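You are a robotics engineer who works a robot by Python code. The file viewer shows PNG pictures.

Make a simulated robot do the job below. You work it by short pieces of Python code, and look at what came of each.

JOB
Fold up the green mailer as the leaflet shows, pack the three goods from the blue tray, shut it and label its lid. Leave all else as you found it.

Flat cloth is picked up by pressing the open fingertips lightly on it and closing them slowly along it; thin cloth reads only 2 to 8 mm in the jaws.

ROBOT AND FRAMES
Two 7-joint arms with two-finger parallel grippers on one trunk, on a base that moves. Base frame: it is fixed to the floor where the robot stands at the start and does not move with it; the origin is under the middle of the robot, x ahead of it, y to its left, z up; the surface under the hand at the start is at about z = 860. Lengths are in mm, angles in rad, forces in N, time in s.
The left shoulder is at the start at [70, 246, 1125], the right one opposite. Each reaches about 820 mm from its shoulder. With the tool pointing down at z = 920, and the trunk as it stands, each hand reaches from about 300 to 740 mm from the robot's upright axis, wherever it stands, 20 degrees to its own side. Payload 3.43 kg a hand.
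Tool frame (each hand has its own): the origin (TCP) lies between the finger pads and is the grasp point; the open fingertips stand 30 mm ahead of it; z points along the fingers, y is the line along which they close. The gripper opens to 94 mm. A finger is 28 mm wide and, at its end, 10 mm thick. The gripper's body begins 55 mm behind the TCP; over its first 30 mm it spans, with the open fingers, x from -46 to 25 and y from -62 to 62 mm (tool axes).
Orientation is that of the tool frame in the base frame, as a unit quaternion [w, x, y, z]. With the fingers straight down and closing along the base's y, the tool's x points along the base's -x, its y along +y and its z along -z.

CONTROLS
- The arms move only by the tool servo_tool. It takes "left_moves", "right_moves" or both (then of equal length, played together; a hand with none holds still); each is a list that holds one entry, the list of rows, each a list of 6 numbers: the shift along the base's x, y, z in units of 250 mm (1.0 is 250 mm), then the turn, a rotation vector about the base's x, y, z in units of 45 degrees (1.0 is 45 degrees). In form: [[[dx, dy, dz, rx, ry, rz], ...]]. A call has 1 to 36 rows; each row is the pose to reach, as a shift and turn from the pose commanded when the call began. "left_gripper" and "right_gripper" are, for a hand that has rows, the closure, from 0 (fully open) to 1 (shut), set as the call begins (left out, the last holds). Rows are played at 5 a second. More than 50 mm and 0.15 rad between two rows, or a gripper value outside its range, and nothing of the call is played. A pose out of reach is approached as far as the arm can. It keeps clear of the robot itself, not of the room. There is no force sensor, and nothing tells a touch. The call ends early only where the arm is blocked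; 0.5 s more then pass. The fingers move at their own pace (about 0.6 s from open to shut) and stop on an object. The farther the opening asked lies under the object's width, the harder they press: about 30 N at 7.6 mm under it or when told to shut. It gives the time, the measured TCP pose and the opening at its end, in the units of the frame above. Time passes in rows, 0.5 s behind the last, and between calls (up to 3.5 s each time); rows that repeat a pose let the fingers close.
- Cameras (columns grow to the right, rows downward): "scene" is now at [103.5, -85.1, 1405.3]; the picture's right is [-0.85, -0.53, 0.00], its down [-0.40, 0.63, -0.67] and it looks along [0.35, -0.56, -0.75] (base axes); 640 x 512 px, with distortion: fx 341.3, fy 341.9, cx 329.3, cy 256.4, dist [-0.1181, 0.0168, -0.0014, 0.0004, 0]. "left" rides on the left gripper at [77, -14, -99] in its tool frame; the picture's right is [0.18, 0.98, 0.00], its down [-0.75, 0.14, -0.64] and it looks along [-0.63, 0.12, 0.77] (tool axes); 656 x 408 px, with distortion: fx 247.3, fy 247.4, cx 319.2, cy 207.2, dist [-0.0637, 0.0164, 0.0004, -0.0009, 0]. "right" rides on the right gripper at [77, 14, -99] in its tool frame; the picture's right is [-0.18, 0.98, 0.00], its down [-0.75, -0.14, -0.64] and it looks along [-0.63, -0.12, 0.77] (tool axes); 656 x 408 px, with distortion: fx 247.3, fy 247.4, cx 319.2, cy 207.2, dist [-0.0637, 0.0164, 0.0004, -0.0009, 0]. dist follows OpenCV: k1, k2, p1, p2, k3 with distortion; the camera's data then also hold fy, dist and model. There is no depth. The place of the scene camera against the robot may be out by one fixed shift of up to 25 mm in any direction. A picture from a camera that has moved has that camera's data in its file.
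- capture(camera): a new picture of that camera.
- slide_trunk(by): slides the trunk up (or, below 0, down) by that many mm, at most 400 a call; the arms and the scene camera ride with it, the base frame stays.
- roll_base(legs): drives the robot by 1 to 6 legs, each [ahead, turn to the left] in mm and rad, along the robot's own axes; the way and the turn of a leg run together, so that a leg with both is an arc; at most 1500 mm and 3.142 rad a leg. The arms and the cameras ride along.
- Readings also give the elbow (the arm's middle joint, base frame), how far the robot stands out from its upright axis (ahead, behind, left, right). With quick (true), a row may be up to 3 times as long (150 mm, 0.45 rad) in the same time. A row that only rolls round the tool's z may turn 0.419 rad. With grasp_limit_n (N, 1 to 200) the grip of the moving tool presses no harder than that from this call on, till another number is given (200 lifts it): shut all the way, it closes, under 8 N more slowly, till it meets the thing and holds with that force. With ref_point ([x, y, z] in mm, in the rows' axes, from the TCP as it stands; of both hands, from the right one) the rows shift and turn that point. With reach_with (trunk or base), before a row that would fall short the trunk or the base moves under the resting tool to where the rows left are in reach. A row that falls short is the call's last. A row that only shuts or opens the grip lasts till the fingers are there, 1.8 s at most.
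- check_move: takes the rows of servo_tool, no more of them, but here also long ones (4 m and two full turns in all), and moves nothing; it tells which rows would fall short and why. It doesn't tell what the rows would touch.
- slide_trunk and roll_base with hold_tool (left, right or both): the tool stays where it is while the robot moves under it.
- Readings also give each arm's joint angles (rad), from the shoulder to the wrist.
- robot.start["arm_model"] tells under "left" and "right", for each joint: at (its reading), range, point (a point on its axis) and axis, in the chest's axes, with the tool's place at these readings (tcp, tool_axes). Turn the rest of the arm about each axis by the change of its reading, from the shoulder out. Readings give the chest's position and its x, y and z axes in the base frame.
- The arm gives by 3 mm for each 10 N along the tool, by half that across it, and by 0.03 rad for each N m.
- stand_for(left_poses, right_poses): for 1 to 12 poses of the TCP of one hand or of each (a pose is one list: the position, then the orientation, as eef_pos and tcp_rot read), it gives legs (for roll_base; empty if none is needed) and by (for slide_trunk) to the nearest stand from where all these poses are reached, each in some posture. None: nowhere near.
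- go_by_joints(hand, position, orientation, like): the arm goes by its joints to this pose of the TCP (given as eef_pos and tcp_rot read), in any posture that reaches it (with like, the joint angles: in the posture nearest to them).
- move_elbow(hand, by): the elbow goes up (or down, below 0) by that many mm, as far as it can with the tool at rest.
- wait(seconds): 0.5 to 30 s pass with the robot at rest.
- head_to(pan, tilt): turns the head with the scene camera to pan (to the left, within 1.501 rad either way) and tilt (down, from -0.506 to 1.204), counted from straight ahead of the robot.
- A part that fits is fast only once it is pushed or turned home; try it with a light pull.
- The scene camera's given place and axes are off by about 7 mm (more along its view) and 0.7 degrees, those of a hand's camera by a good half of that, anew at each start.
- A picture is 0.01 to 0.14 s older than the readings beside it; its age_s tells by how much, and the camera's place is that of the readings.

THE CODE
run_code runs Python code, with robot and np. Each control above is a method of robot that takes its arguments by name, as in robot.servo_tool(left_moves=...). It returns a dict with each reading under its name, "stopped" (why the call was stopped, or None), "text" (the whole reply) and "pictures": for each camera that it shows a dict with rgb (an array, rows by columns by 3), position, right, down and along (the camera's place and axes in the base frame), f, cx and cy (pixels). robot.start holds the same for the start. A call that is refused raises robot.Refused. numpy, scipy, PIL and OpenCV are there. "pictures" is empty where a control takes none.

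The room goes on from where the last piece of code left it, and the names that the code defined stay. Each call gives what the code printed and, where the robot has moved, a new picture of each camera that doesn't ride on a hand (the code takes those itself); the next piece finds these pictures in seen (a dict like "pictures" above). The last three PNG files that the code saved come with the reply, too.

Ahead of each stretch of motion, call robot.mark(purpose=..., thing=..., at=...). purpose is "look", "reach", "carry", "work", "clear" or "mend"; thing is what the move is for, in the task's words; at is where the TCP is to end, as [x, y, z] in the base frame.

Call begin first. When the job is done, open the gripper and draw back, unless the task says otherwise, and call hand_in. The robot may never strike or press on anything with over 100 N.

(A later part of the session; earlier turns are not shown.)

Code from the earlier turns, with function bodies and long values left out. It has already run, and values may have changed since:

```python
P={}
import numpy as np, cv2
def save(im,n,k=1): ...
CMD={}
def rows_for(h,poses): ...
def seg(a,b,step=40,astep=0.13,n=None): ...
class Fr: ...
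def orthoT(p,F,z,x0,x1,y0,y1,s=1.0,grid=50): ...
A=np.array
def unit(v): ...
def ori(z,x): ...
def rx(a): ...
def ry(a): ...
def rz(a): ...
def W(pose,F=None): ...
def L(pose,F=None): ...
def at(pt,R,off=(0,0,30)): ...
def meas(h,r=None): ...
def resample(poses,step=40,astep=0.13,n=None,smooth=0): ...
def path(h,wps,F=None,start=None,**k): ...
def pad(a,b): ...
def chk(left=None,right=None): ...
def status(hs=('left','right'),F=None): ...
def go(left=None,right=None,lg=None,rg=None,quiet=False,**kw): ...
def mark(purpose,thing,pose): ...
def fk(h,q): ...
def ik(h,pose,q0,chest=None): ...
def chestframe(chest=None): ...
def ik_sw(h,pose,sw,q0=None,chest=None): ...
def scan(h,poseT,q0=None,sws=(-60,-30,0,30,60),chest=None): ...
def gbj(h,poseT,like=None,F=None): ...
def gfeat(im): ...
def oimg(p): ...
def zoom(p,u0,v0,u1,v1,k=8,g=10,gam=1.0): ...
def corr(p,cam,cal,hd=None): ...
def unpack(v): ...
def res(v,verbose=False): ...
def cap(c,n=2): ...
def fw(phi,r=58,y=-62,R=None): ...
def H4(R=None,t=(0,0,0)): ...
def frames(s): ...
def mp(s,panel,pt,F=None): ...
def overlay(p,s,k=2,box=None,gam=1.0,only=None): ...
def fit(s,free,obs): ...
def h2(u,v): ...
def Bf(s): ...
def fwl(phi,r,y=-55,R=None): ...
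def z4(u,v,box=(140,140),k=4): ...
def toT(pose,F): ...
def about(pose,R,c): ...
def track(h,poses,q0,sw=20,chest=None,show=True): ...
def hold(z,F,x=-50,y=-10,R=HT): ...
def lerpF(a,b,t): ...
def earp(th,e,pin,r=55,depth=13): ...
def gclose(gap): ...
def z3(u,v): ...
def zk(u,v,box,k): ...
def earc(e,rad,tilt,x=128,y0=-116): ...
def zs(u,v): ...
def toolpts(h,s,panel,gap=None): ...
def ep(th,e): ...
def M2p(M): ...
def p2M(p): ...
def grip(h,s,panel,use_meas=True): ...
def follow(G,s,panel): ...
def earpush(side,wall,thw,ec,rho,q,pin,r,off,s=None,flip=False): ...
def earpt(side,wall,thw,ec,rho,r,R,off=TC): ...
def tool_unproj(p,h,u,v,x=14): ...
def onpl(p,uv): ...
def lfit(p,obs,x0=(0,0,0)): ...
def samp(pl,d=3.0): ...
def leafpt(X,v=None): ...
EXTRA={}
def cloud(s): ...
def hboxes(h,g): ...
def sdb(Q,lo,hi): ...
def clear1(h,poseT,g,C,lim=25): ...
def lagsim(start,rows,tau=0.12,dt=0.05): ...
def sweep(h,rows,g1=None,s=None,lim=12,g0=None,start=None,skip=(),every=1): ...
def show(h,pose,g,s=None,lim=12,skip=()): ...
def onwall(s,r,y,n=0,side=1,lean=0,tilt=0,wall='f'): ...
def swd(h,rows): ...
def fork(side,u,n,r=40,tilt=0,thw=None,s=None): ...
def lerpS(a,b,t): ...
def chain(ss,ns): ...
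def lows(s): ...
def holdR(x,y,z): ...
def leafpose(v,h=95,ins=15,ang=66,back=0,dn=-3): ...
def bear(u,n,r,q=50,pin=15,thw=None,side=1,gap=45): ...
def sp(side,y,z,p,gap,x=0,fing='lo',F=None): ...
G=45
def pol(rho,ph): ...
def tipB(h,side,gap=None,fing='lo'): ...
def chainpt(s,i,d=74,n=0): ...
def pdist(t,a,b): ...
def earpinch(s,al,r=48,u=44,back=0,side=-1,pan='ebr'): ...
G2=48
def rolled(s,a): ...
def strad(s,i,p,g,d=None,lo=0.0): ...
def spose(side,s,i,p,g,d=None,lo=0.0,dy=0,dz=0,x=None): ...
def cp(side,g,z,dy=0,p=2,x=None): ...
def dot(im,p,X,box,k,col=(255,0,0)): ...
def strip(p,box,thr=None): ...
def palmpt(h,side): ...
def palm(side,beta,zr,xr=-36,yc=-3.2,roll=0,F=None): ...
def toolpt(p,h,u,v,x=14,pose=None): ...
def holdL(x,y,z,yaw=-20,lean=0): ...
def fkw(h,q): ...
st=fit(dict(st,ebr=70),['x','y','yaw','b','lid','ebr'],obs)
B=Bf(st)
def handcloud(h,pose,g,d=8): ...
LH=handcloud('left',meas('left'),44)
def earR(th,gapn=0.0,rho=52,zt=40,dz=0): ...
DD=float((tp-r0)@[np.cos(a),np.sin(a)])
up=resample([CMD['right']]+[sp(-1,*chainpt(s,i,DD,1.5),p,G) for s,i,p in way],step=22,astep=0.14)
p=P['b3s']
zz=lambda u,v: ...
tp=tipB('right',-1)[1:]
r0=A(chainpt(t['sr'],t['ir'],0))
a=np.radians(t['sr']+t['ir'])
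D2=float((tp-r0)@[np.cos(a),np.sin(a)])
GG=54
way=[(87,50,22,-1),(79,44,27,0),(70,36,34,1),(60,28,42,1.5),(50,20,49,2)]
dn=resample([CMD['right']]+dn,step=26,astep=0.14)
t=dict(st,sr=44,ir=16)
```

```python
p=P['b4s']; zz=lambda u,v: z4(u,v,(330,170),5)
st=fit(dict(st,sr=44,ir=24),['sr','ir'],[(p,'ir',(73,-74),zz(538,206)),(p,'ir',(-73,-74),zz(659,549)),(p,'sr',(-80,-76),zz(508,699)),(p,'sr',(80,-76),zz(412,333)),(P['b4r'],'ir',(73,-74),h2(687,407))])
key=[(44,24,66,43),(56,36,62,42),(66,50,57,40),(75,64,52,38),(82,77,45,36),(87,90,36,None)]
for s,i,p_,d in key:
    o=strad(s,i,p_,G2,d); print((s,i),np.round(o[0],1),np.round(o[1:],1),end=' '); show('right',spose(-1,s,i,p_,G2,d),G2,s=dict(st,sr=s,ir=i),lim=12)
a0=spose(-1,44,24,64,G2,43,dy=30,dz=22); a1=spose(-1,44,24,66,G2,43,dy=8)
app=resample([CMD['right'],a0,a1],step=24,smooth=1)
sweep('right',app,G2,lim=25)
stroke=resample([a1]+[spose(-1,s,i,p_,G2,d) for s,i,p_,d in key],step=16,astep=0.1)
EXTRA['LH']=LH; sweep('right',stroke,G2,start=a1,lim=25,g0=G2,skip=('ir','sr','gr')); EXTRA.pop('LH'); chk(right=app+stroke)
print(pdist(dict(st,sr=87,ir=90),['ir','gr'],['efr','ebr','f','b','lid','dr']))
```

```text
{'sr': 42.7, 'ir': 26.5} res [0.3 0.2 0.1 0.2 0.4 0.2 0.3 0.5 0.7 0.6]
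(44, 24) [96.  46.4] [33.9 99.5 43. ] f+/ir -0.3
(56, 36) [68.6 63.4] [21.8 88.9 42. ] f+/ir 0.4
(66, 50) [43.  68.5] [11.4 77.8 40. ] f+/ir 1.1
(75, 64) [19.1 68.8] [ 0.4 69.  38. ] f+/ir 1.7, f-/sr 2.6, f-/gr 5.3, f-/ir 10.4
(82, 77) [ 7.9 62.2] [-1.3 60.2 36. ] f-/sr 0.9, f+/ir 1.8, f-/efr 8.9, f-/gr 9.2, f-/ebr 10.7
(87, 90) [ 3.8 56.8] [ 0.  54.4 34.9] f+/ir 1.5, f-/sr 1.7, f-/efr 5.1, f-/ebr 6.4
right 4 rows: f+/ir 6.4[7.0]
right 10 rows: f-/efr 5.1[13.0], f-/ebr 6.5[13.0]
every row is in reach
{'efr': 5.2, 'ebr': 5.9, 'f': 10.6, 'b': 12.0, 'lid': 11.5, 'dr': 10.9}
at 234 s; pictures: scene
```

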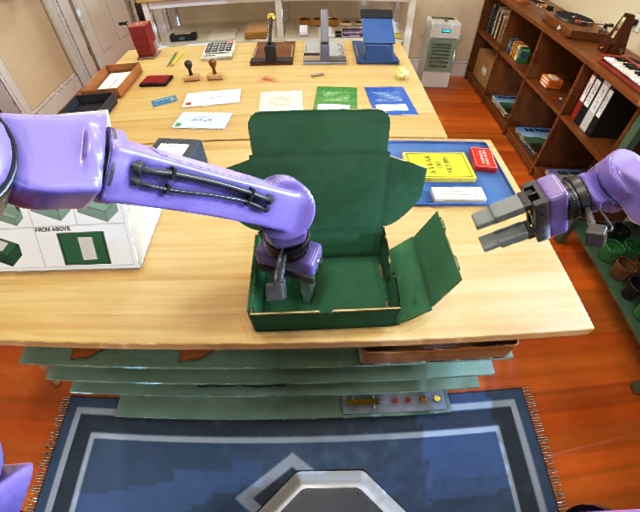

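```python
mark('work','right side wall of the green mailer',stroke[-1])
go(right=app+stroke,rg=gclose(G2))
P['b5r']=cap('right'); P['b5s']=cap('scene'); P['b5l']=cap('left')
t=dict(st,sr=87,ir=90)
save(overlay(P['b5r'],t,k=2,gam=0.8),'a.png')
save(overlay(P['b5s'],t,k=5,box=(300,170,530,340),gam=0.7),'b.png')
save(zoom(P['b5l'],0,60,240,408,k=3,g=0,gam=0.7),'c.png')
```

```text
t 237.2 chest [-527.3   -6.4  274.8]
left tcp [-42.3  46.6  33.1] err [-0.  -0.5  8.1] aerr [ 0.  -0.2  0.1] z [ 0.  0. -1.] gap 43.9 q [ 2.18  0.2   0.7   1.72 -0.64 -1.03  0.98] elb [-196.  267.  416.]
right tcp [ -29.  -128.3   97.3] err [-1.5  0.3  2.1] aerr [ 0.2 -0.3 -0.3] z [ 0.    0.59 -0.81] gap 47.5 q [ 2.07  0.77  0.87  1.79 -0.42 -0.94  0.7 ] elb [-263. -445.  359.]
at 237 s; pictures: scene, a.png, b.png, c.png
```

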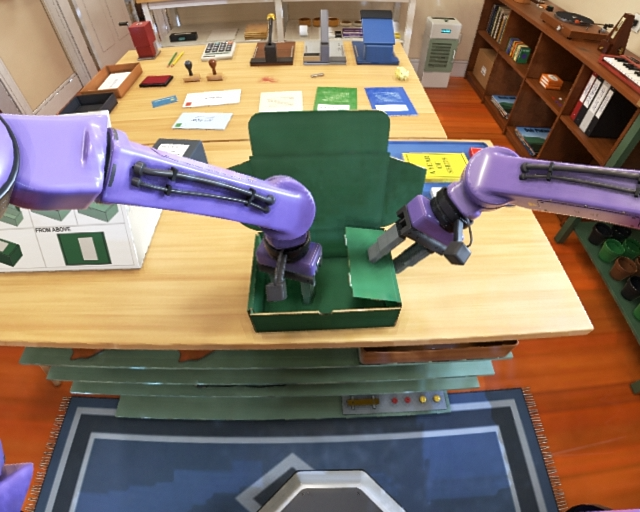

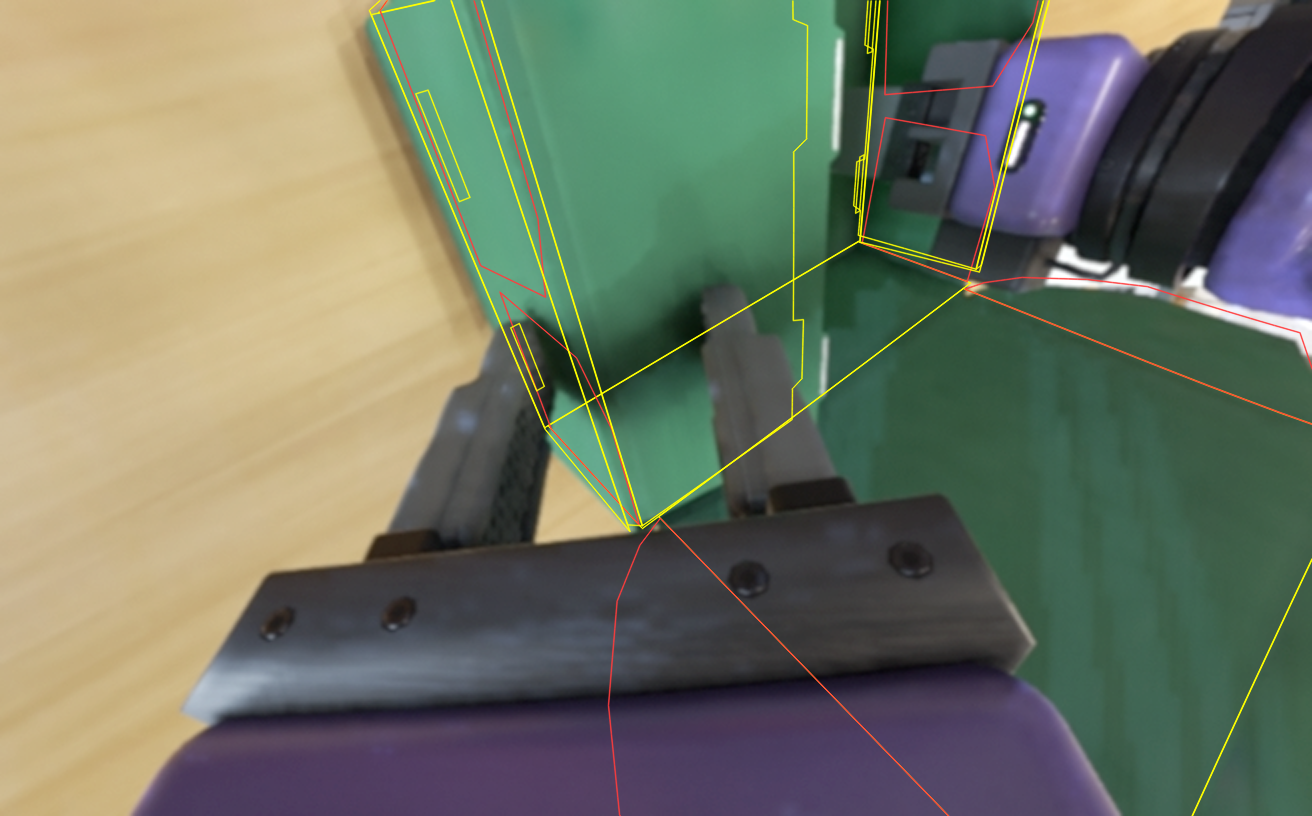

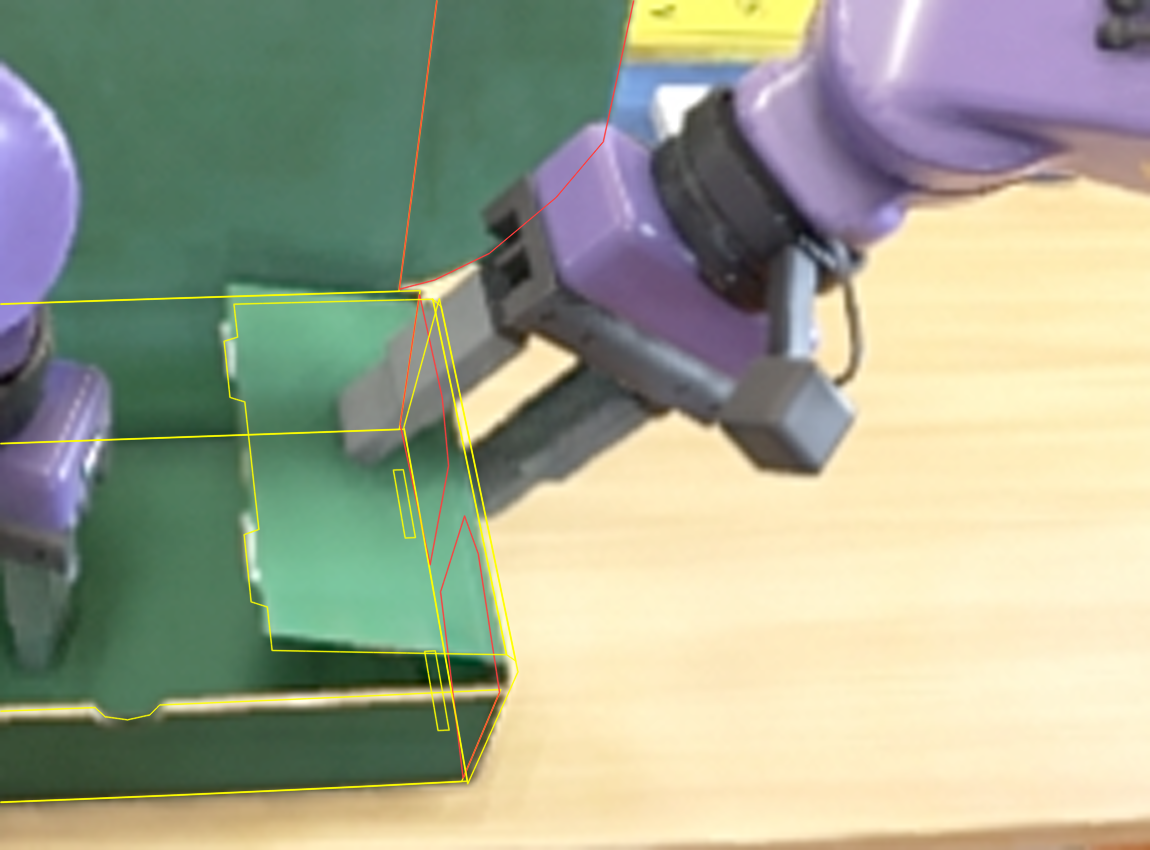

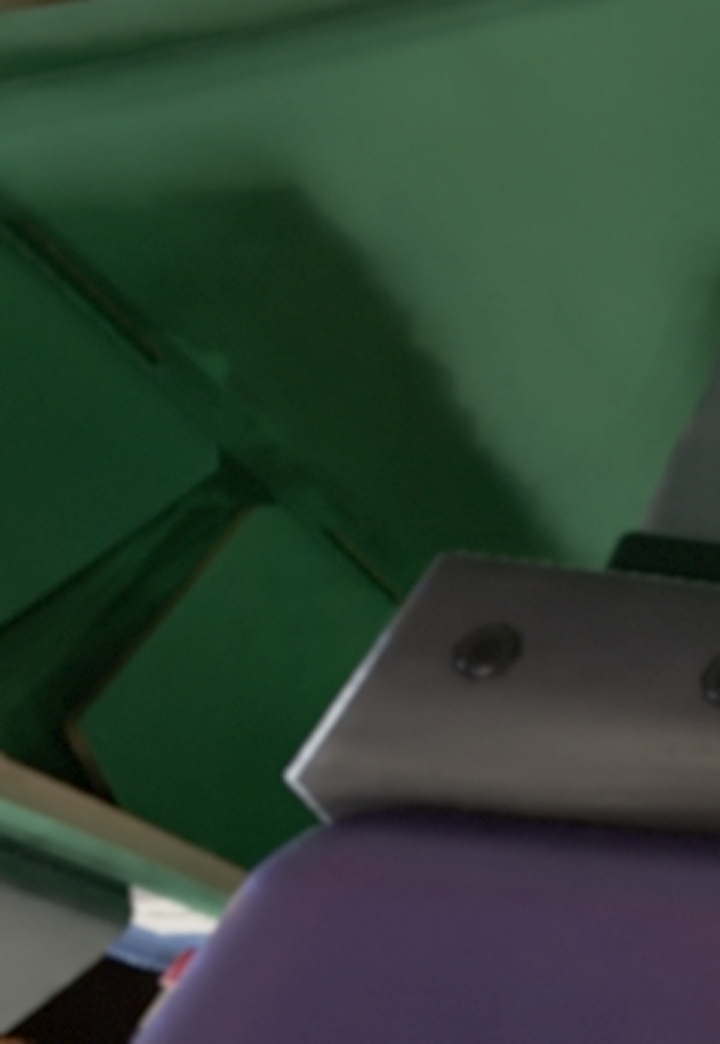

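```python
key=[(90,103,26),(90,116,17),(90,128,10),(90,139,4)]
stroke2=resample([CMD['right']]+[spose(-1,s,i,p_,G2,None,lo=0.6) for s,i,p_ in key],step=9,astep=0.09)
t=dict(st,sr=90,ir=139,ebr=90,efr=90)
EXTRA['LH']=LH; sweep('right',stroke2,G2,s=t,lim=25,skip=('ir','sr','gr'))
for z in (20,8): show('right',cp(-1,20,z,0,0),20,s=dict(t,ir=170),lim=25,skip=('ir','sr','gr'))
show('right',palm(-1,30,66,yc=0,roll=3),16,s=dict(t,ir=180),lim=25,skip=('ir','sr','gr'))
EXTRA.pop('LH'); chk(right=stroke2)
mark('work','right inner wall of the green mailer',stroke2[-1])
go(right=stroke2)
P['b6r']=cap('right'); P['b6s']=cap('scene'); P['b6l']=cap('left')
save(overlay(P['b6r'],t,k=2,gam=0.8),'a.png')
save(overlay(P['b6s'],t,k=5,box=(300,170,530,340),gam=0.7),'b.png')
save(overlay(P['b6l'],t,k=3,box=(0,60,240,408),gam=0.6),'c.png')
```

```text
right 7 rows: f-/ebr 4.1[10.0], f-/efr 4.3[9.0], body/LH 22.6[10.0]
f-/ebr 4.2, f-/efr 4.2, f+/ebr 15.8, f+/efr 15.8, f+/base 18.5, f-/base 18.6, f+/table 20.0, f-/table 20.0
f-/ebr 4.2, f-/efr 4.2, f+/base 6.5, f-/base 6.9, f+/table 8.0, f-/table 8.0, f+/efr 15.8, f+/ebr 15.8, body/ebr 16.6, body/efr 22.4
body/efr -6.5, cam/f -5.4, cam/efr -5.3, f+/table -3.1, f+/base -2.9, f-/table -1.7, f+/ebr 3.1, f+/efr 4.5, f-/efr 9.7, f-/ebr 10.1, f-/base 11.3, body/f 20.9, body/ebr 22.9
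every row is in reach
t 239.2 chest [-527.6   -6.6  271.2]
left tcp [-42.3  46.6  33.2] err [-0.  -0.5  8.2] aerr [-0.1 -0.3  0.1] z [ 0.01 -0.   -1.  ] gap 43.9 q [ 2.18  0.2   0.7   1.72 -0.64 -1.03  0.98] elb [-196.  268.  411.]
right tcp [ -27.5 -108.5   64. ] err [ 0.  -1.7  0.8] aerr [ 0.1 -0.  -0.1] z [ 0.    0.07 -1.  ] gap 48.3 q [ 2.23  0.28  0.69  1.7  -0.54 -1.06  1.11] elb [-225. -323.  424.]
at 239 s; pictures: scene, a.png, b.png, c.png
```

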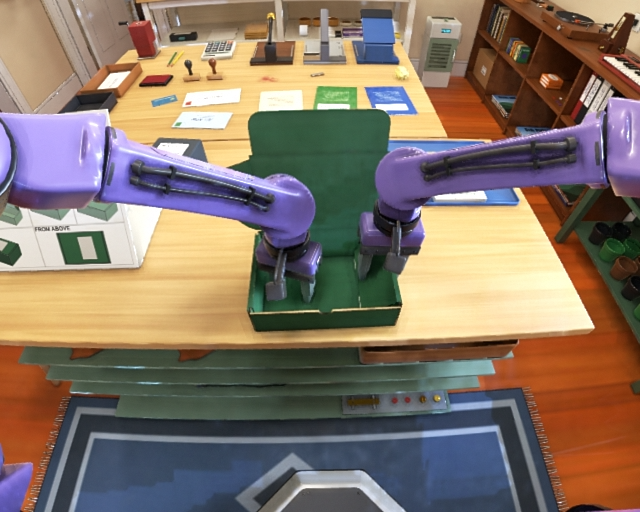

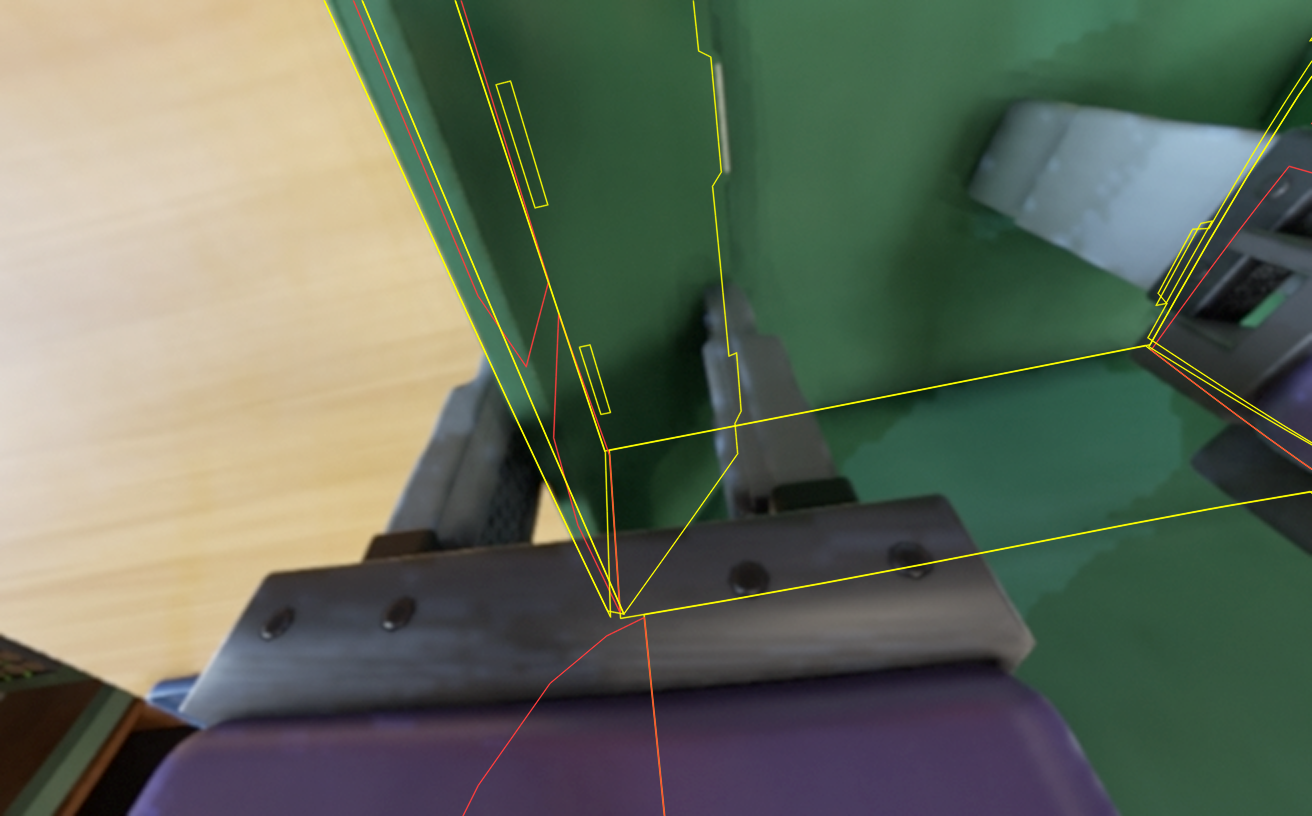

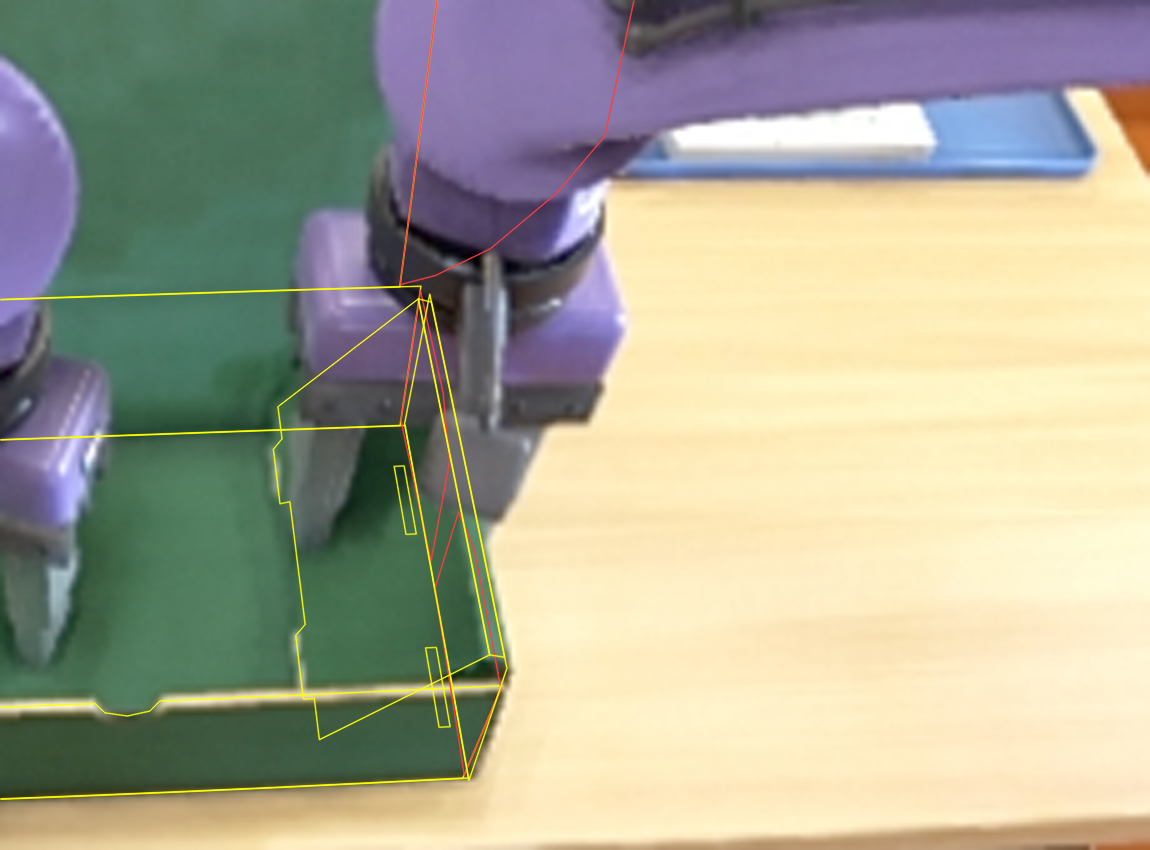

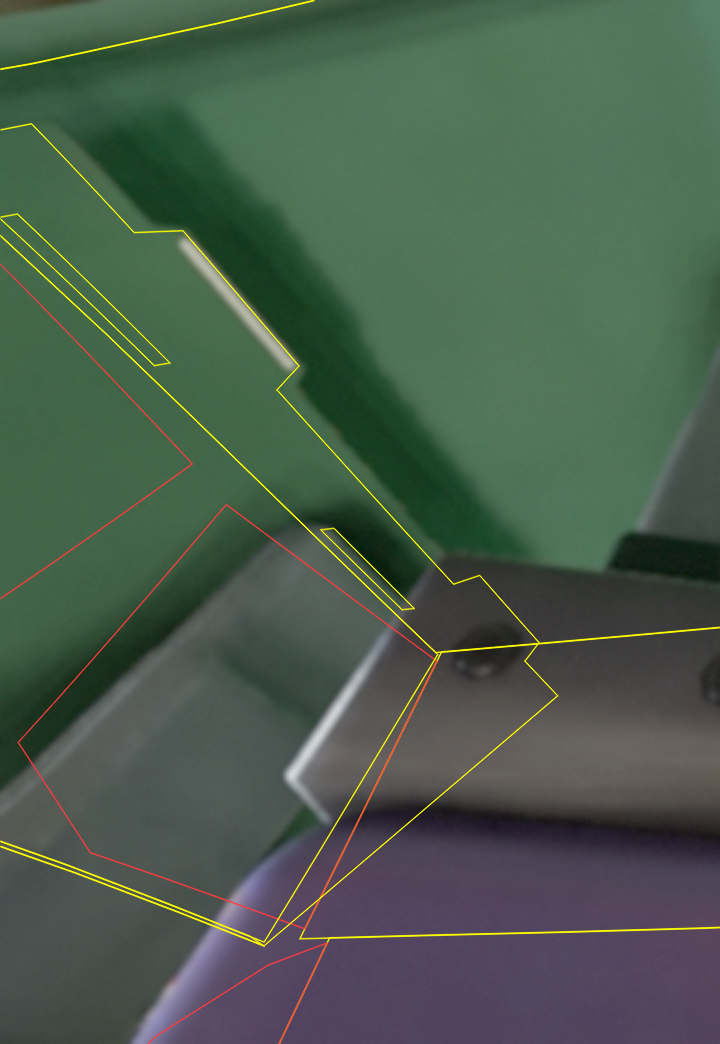

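```python
def cpl(g,z,y,roll,beta,x,side=-1):
    R=rx(side*roll)*ry(-beta)*ori([0,0,-1],[-1,0,0])
    return W(at([x,side*(119+y),z],R,(0,side*g/2,30)),B)
print(tipB('right',-1),tipB('right',-1,fing='up'))
s1=[cpl(36,28,3.0,-3,5,10),cpl(36,26,4.5,-2,11,12)]
s2=[cpl(24,25,3.6,-1,17,15),cpl(24,25,4.5,0,23,18)]
pa=palm(-1,29,86,xr=-43,yc=-0.8,roll=2.5)
t=dict(st,sr=90,ir=165,ebr=90,efr=90)
EXTRA['LH']=LH; sweep('right',s1+s2+[pa],24,s=t,lim=18,skip=('ir','sr','gr')); show('right',palm(-1,29,74.8,xr=-43,yc=-0.8,roll=2),15,s=t,lim=12,skip=('ir','sr','gr')); EXTRA.pop('LH')
chk(right=s1+s2+[pa]); q=L(pa,B); print((q[0]+q[1].apply([0,0,30])).round(1))
mark('work','right inner wall of the green mailer',pa)
go(right=s1,rg=gclose(36),quiet=True)
go(right=s2,rg=gclose(24))
print(tipB('right',-1),tipB('right',-1,fing='up'))
P['b7r']=cap('right'); P['b7l']=cap('left')
save(overlay(P['b7r'],t,k=2,gam=0.7),'a.png')
save(zoom(P['b7l'],0,90,200,300,k=5,gam=0.6),'c.png')
```

```text
[ 8.   3.8 32.4] [  8.1 -44.4  35.8]
right 5 rows: f-/ebr -4.8[1.0], f-/efr 1.5[0.8], f+/ebr 8.0[8.0], f+/efr 9.1[8.0], body/efr 10.9[8.0], cam/f 12.1[8.0], f+/base 14.6[8.0], cam/efr 15.2[8.0], f+/table 16.0[8.0], f-/table 17.5[8.0]
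body/efr -0.2, cam/f 2.4, f+/base 4.0, f+/ebr 4.1, f+/efr 4.8, f+/table 5.1, cam/efr 5.2, f-/table 6.0, f-/efr 8.7, f-/ebr 9.2, f-/base 10.1
every row is in reach
[  20.1 -120.9   23.8]
t 241.7 chest [-528.3   -5.1  273.4]
left tcp [-42.2  46.7  33.2] err [ 0.1 -0.5  8.2] aerr [-0.2 -0.3  0.3] z [ 0.01 -0.   -1.  ] gap 43.8 q [ 2.18  0.2   0.7   1.72 -0.64 -1.03  0.98] elb [-196.  266.  413.]
right tcp [ -30.1 -117.9   55.6] err [-0.9  1.3  3. ] aerr [0.8 0.3 0.2] z [ 0.39  0.02 -0.92] gap 25.9 q [ 2.48  0.06  0.46  2.   -1.14 -0.48  1.51] elb [-261. -265.  483.]
[17.   3.7 27.7] [ 16.9 -22.2  28.1]
at 242 s; pictures: scene, a.png, c.png
```

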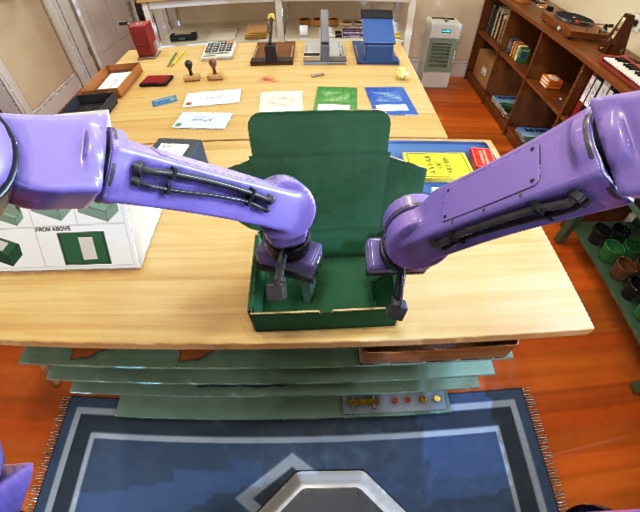

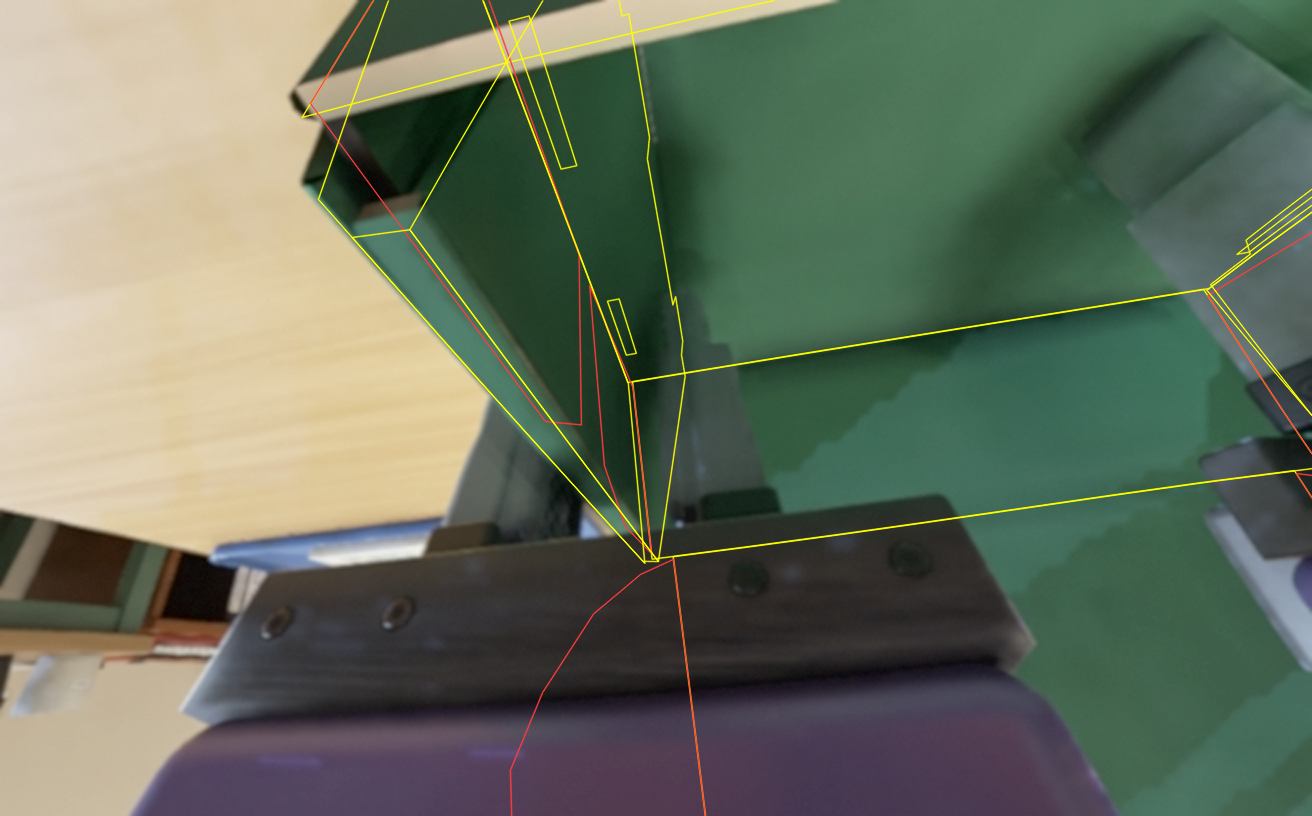

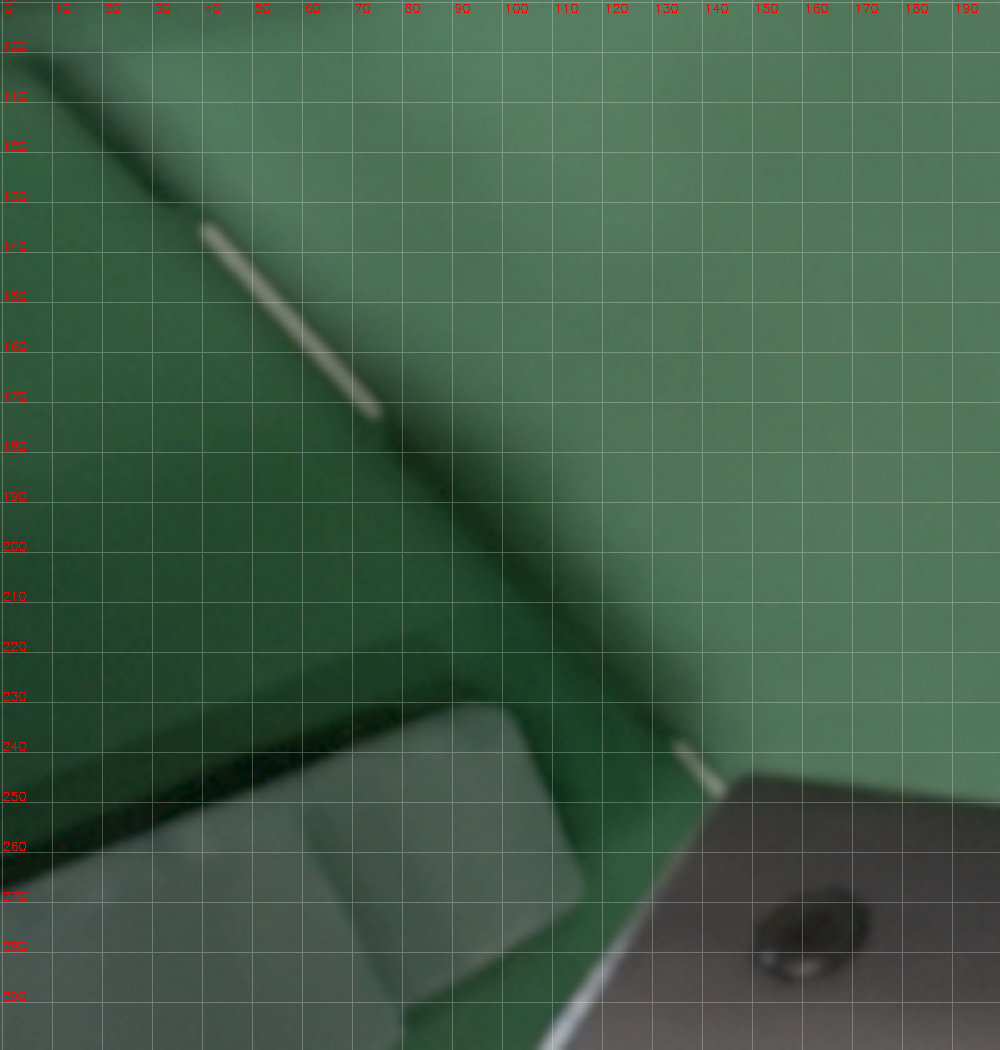

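```python
pa=palm(-1,29,83,xr=-43,yc=-0.6,roll=3)
rows=[palm(-1,27,89,xr=-41,yc=-1.8,roll=1.5),palm(-1,29,86,xr=-43,yc=-0.8,roll=2.5),pa]
mark('work','right inner wall of the green mailer: press it out against the ears',pa)
go(right=rows,rg=1.0,grasp_limit_n=16)
print(palmpt('right',-1),tipB('right',-1),tipB('right',-1,fing='up'))
P['b8r']=cap('right'); P['b8l']=cap('left')
save(zoom(P['b8r'],100,60,400,300,k=4,gam=0.6),'a.png')
save(np.hstack([zoom(P[k],0,100,160,280,k=5,gam=0.55) for k in ('b5l','b8l')]),'c.png')
```

```text
t 243.4 chest [-529.2   -4.5  272.8]
left tcp [-42.4  46.6  33.2] err [-0.1 -0.6  8.2] aerr [-0.2 -0.5  0.1] z [ 0.01 -0.   -1.  ] gap 43.9 q [ 2.18  0.19  0.7   1.72 -0.64 -1.03  0.98] elb [-194.  270.  410.]
right tcp [ -31.5 -122.8   54.9] err [-1.7  5.2  7.8] aerr [ 2.  -0.   0.3] z [ 0.49 -0.01 -0.87] gap 21.4 q [ 2.58 -0.15  0.37  2.07 -1.45 -0.28  1.85] elb [-284. -207.  493.]
[-44.7  -4.2  90.8] [18.5  7.2 28.9] [ 18.4 -14.2  28.5]
at 244 s; pictures: scene, a.png, c.png
```

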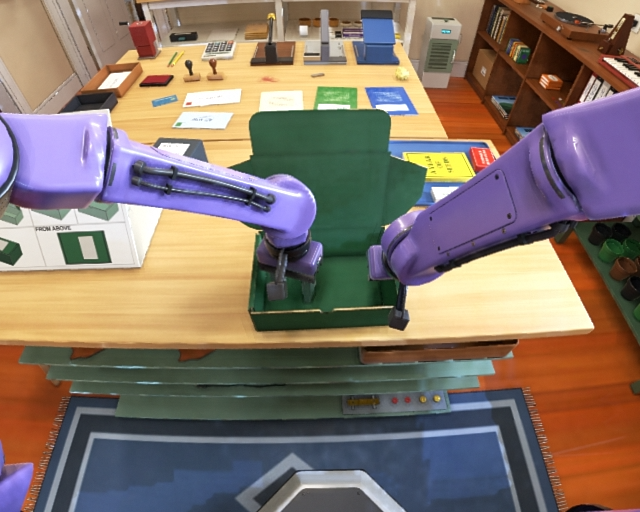

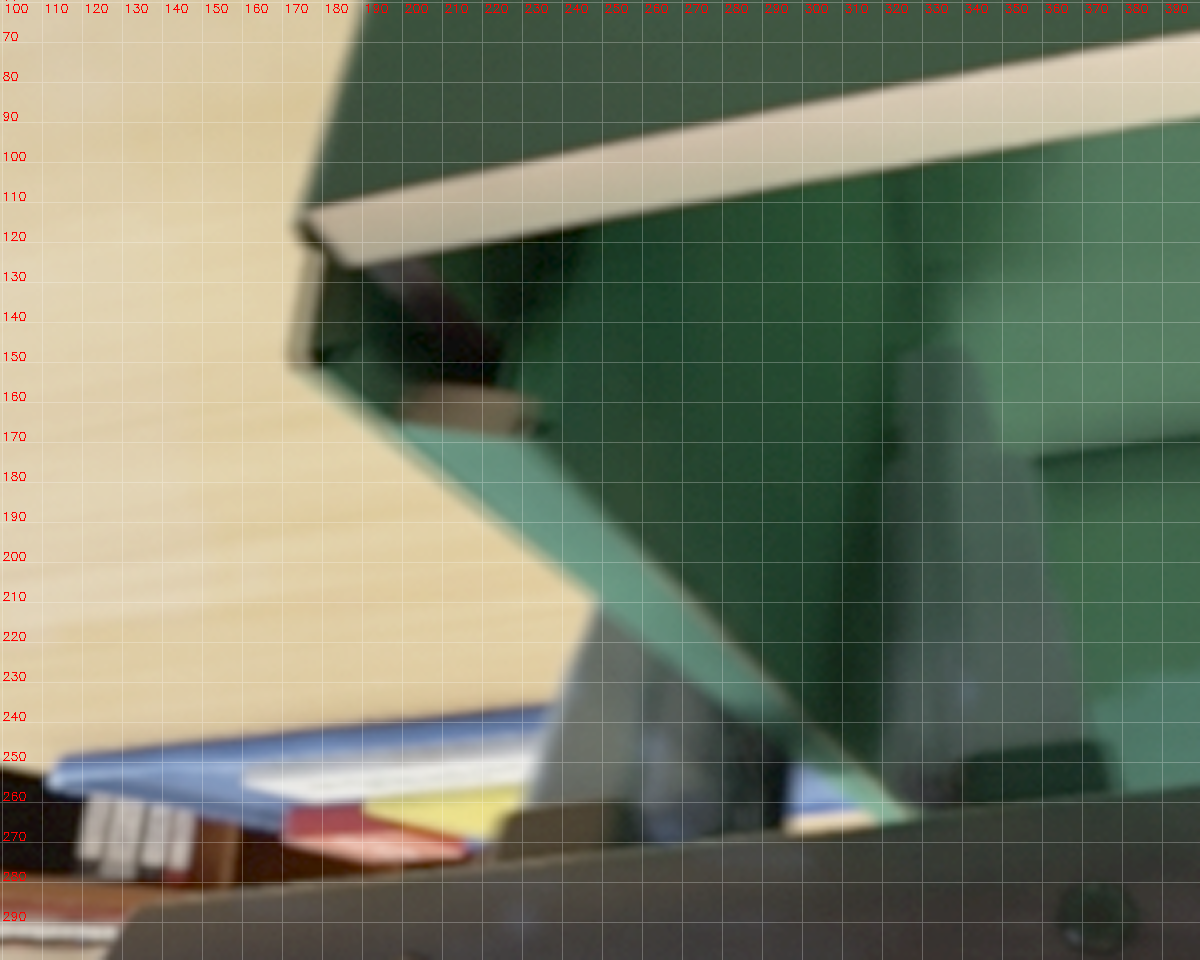

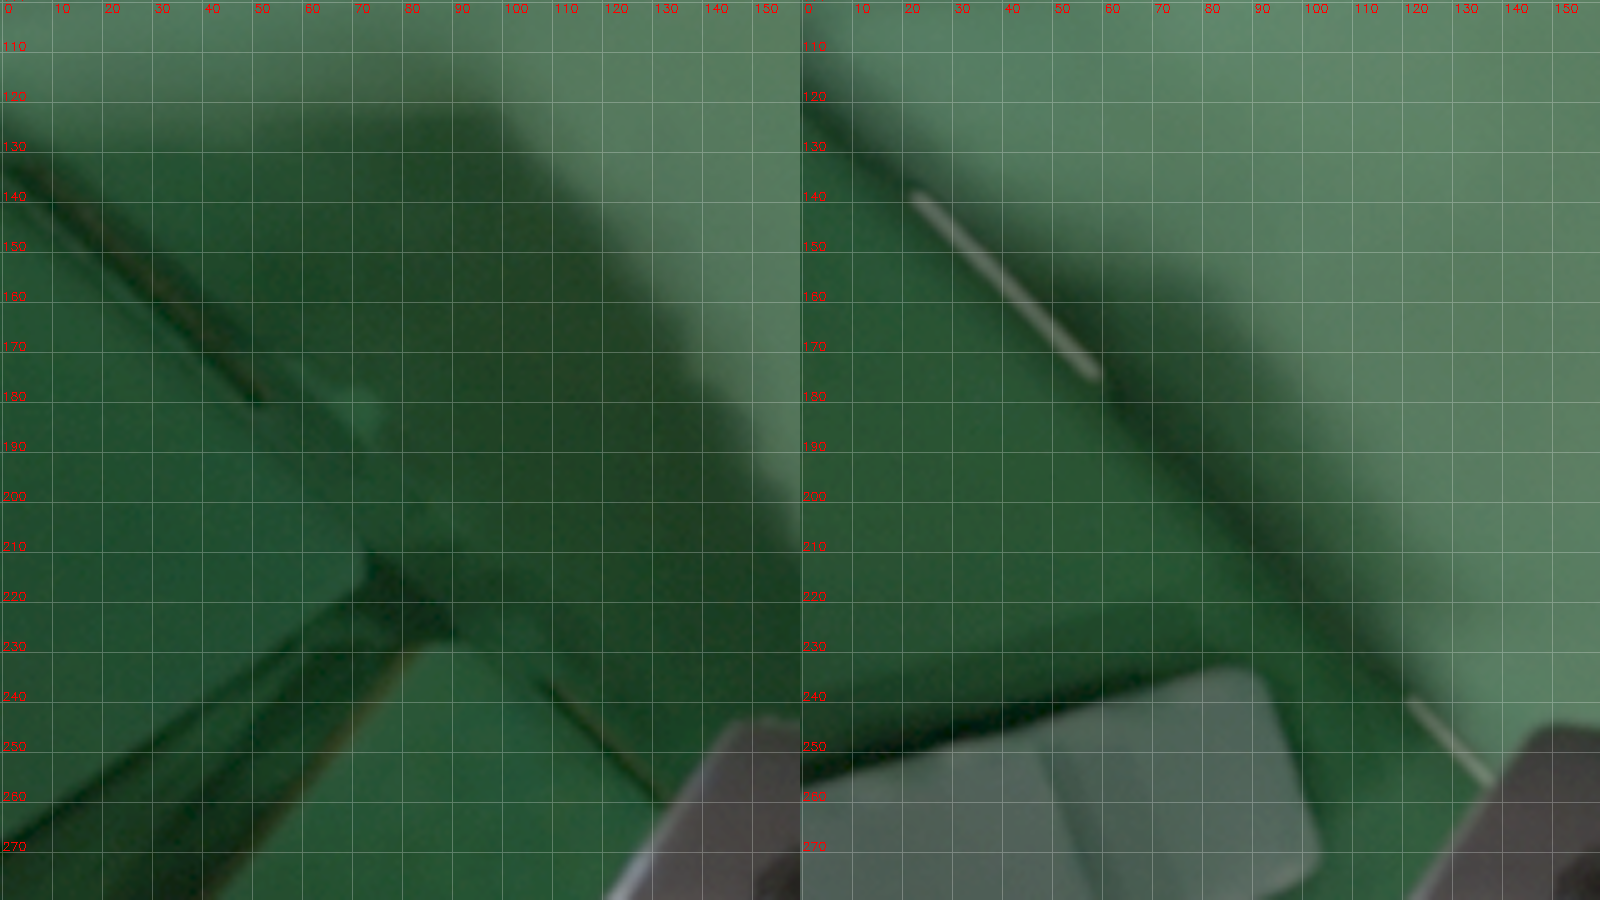

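```python
rows=[palm(-1,29,z,xr=-43,yc=-0.8,roll=2.5) for z in (89,93.5,93.5)]
go(right=rows)
print(palmpt('right',-1),tipB('right',-1),tipB('right',-1,fing='up'))
P['b9r']=cap('right'); P['b9l']=cap('left')
save(zoom(P['b9r'],100,60,400,300,k=4,gam=0.6),'a.png')
save(np.hstack([zoom(P[k],0,100,160,280,k=5,gam=0.55) for k in ('b5l','b9l')]),'c.png')
```

```text
t 245.0 chest [-526.7   -5.3  271.5]
left tcp [-41.7  45.8  31.9] err [ 0.6 -1.3  6.9] aerr [-0.2 -0.2  0.3] z [ 0. -0. -1.] gap 44.0 q [ 2.18  0.2   0.7   1.72 -0.64 -1.03  0.98] elb [-195.  265.  414.]
right tcp [ -31.6 -125.9   55.5] err [-1.7  1.5 -2.1] aerr [ 0.6 -0.1  0.1] z [ 0.49 -0.02 -0.87] gap 13.7 q [ 2.59 -0.15  0.37  2.08 -1.43 -0.3   1.84] elb [-287. -205.  494.]
[-44.7  -1.8  91.3] [18.5  6.9 29.5] [18.5 -6.8 29.1]
at 245 s; pictures: scene, a.png, c.png
```

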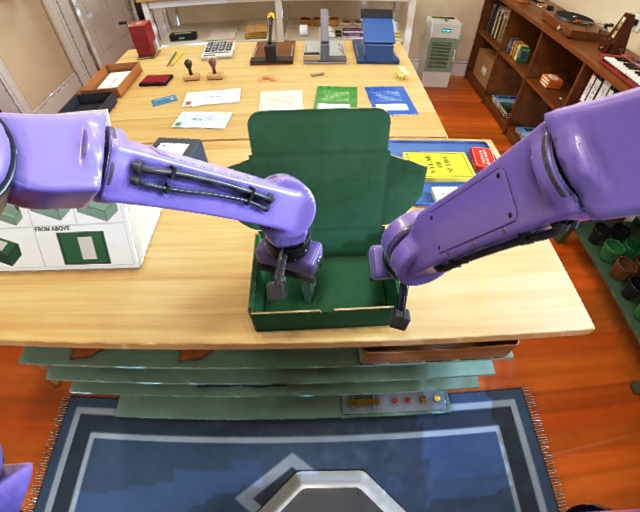

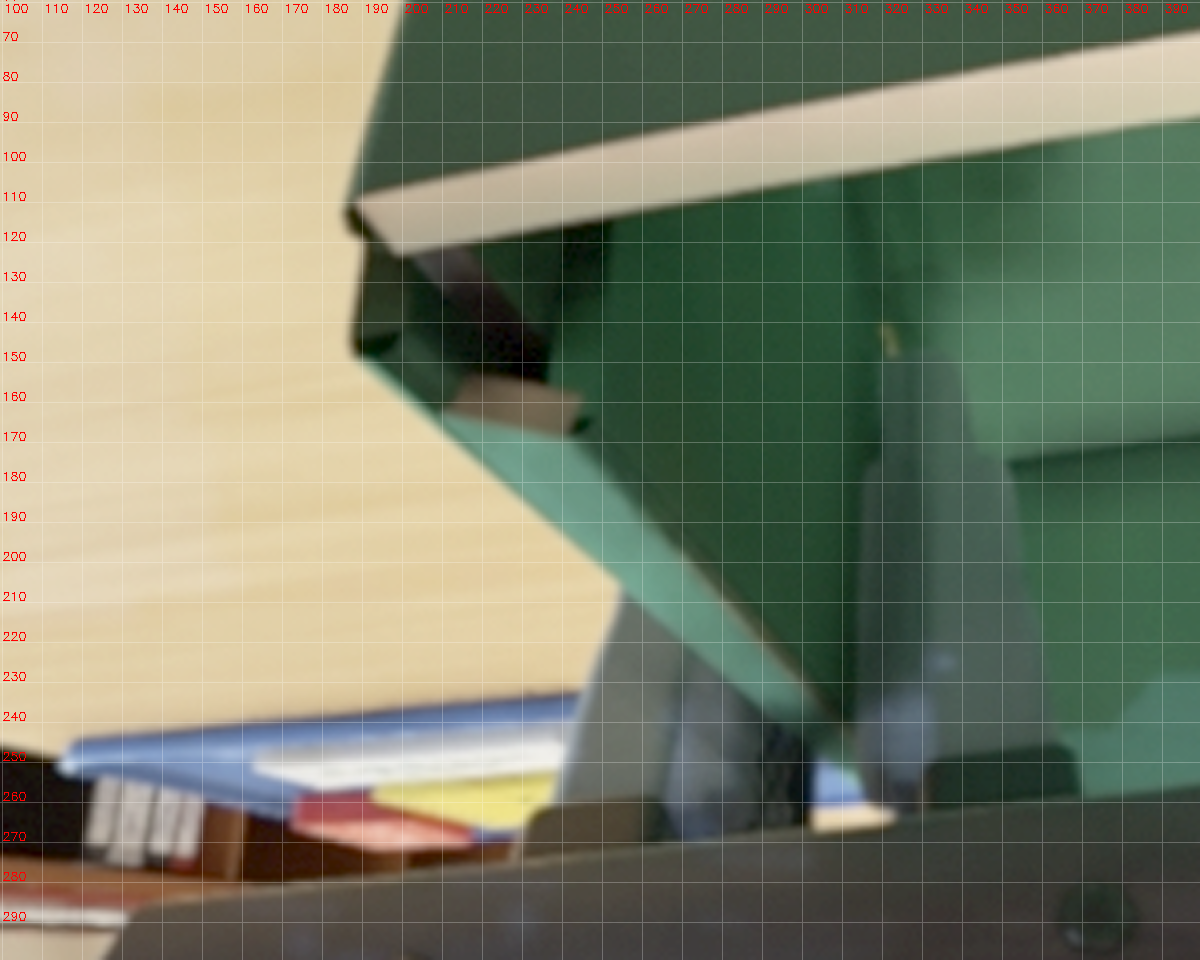

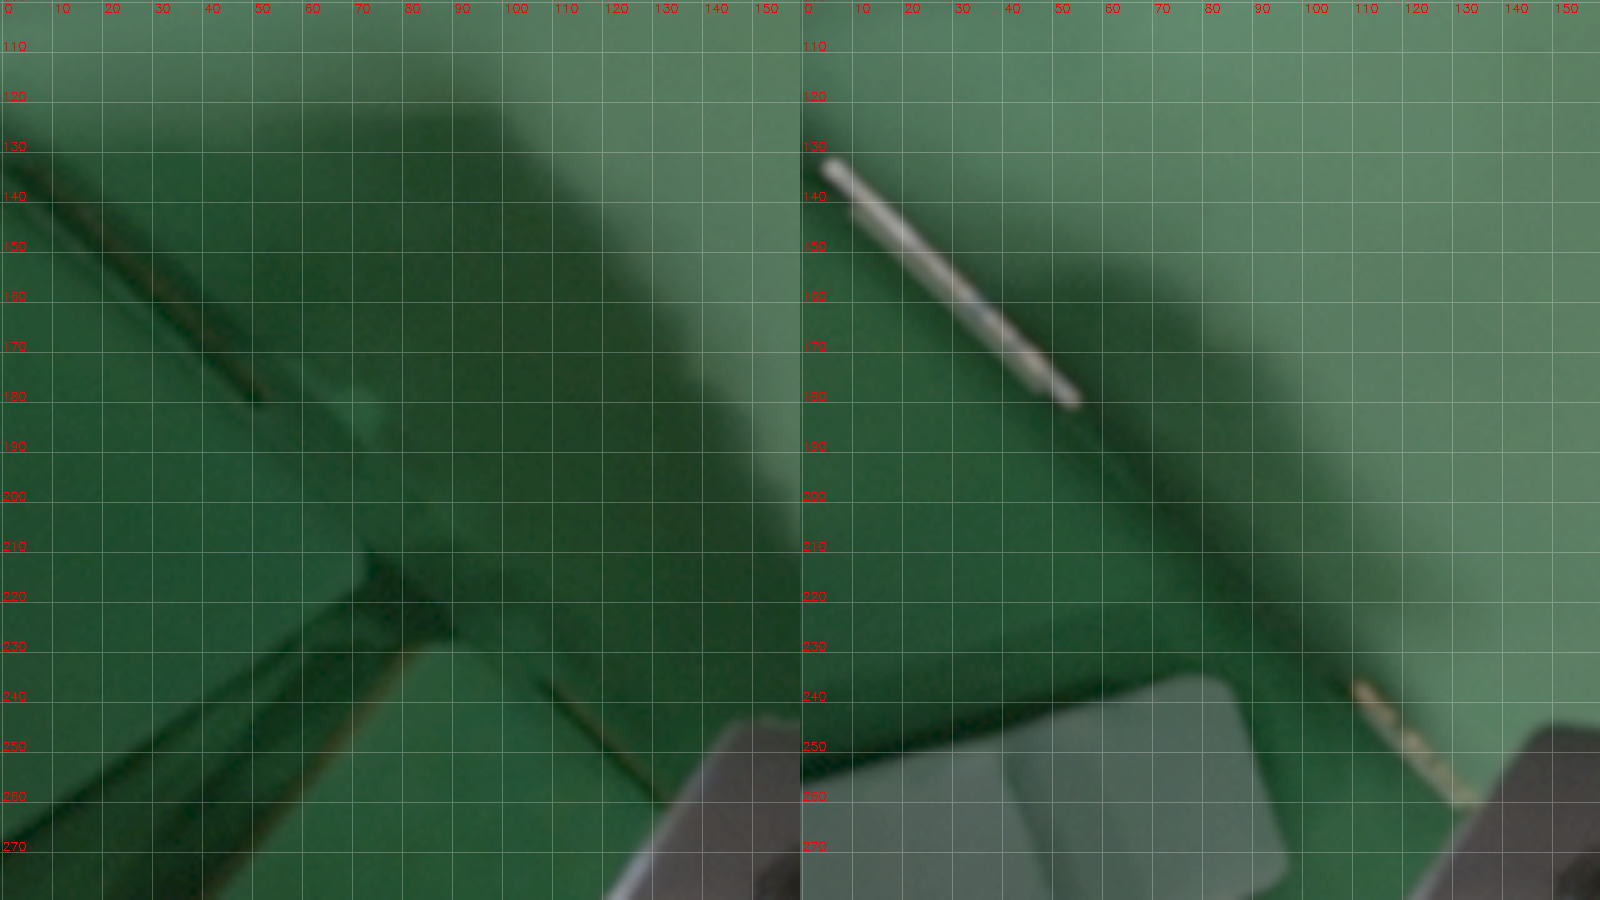

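```python
rows=[palm(-1,29,z,xr=-43,yc=y,roll=r_) for z,y,r_ in ((88,-0.2,3),(80,0,3),(73,0,3),(67,0,3),(64,-0.3,3),(62,-1.3,2.4),(59,-2.0,2),(59,-2.0,2))]
mark('work','right inner wall of the green mailer: press its top down',rows[-1])
go(right=rows,rg=1.0,grasp_limit_n=5)
print(palmpt('right',-1),tipB('right',-1),tipB('right',-1,fing='up'))
P['c0r']=cap('right'); P['c0l']=cap('left')
save(zoom(P['c0r'],100,60,400,300,k=4,gam=0.6),'a.png')
save(np.hstack([zoom(P[k],0,100,160,280,k=5,gam=0.55) for k in ('b9l','c0l')]),'c.png')
```

```text
STOPPED: stopped in row 8 (right hand): the arm was blocked; the commanded pose is now the measured one ['stopped in row 8 (right hand): the arm was blocked; the commanded pose is now the measured one']
t 247.0 chest [-528.5   -5.9  271.4]
left tcp [-41.8  45.4  32.9] err [ 0.5 -1.7  7.9] aerr [-0.1 -0.2  0.4] z [ 0. -0. -1.] gap 44.0 q [ 2.18  0.19  0.7   1.72 -0.63 -1.03  0.98] elb [-197.  267.  413.]
right tcp [ -33.  -127.7   38.5] err [0. 0. 0.] aerr [0. 0. 0.] z [ 0.44 -0.   -0.9 ] gap 14.6 q [ 2.52 -0.11  0.37  2.05 -1.37 -0.3   1.78] elb [-271. -215.  484.]
[-44.2   0.2  76.9] [15.5  8.5 11.5] [15.8 -6.1 11.6]
at 247 s; pictures: scene, a.png, c.png
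```

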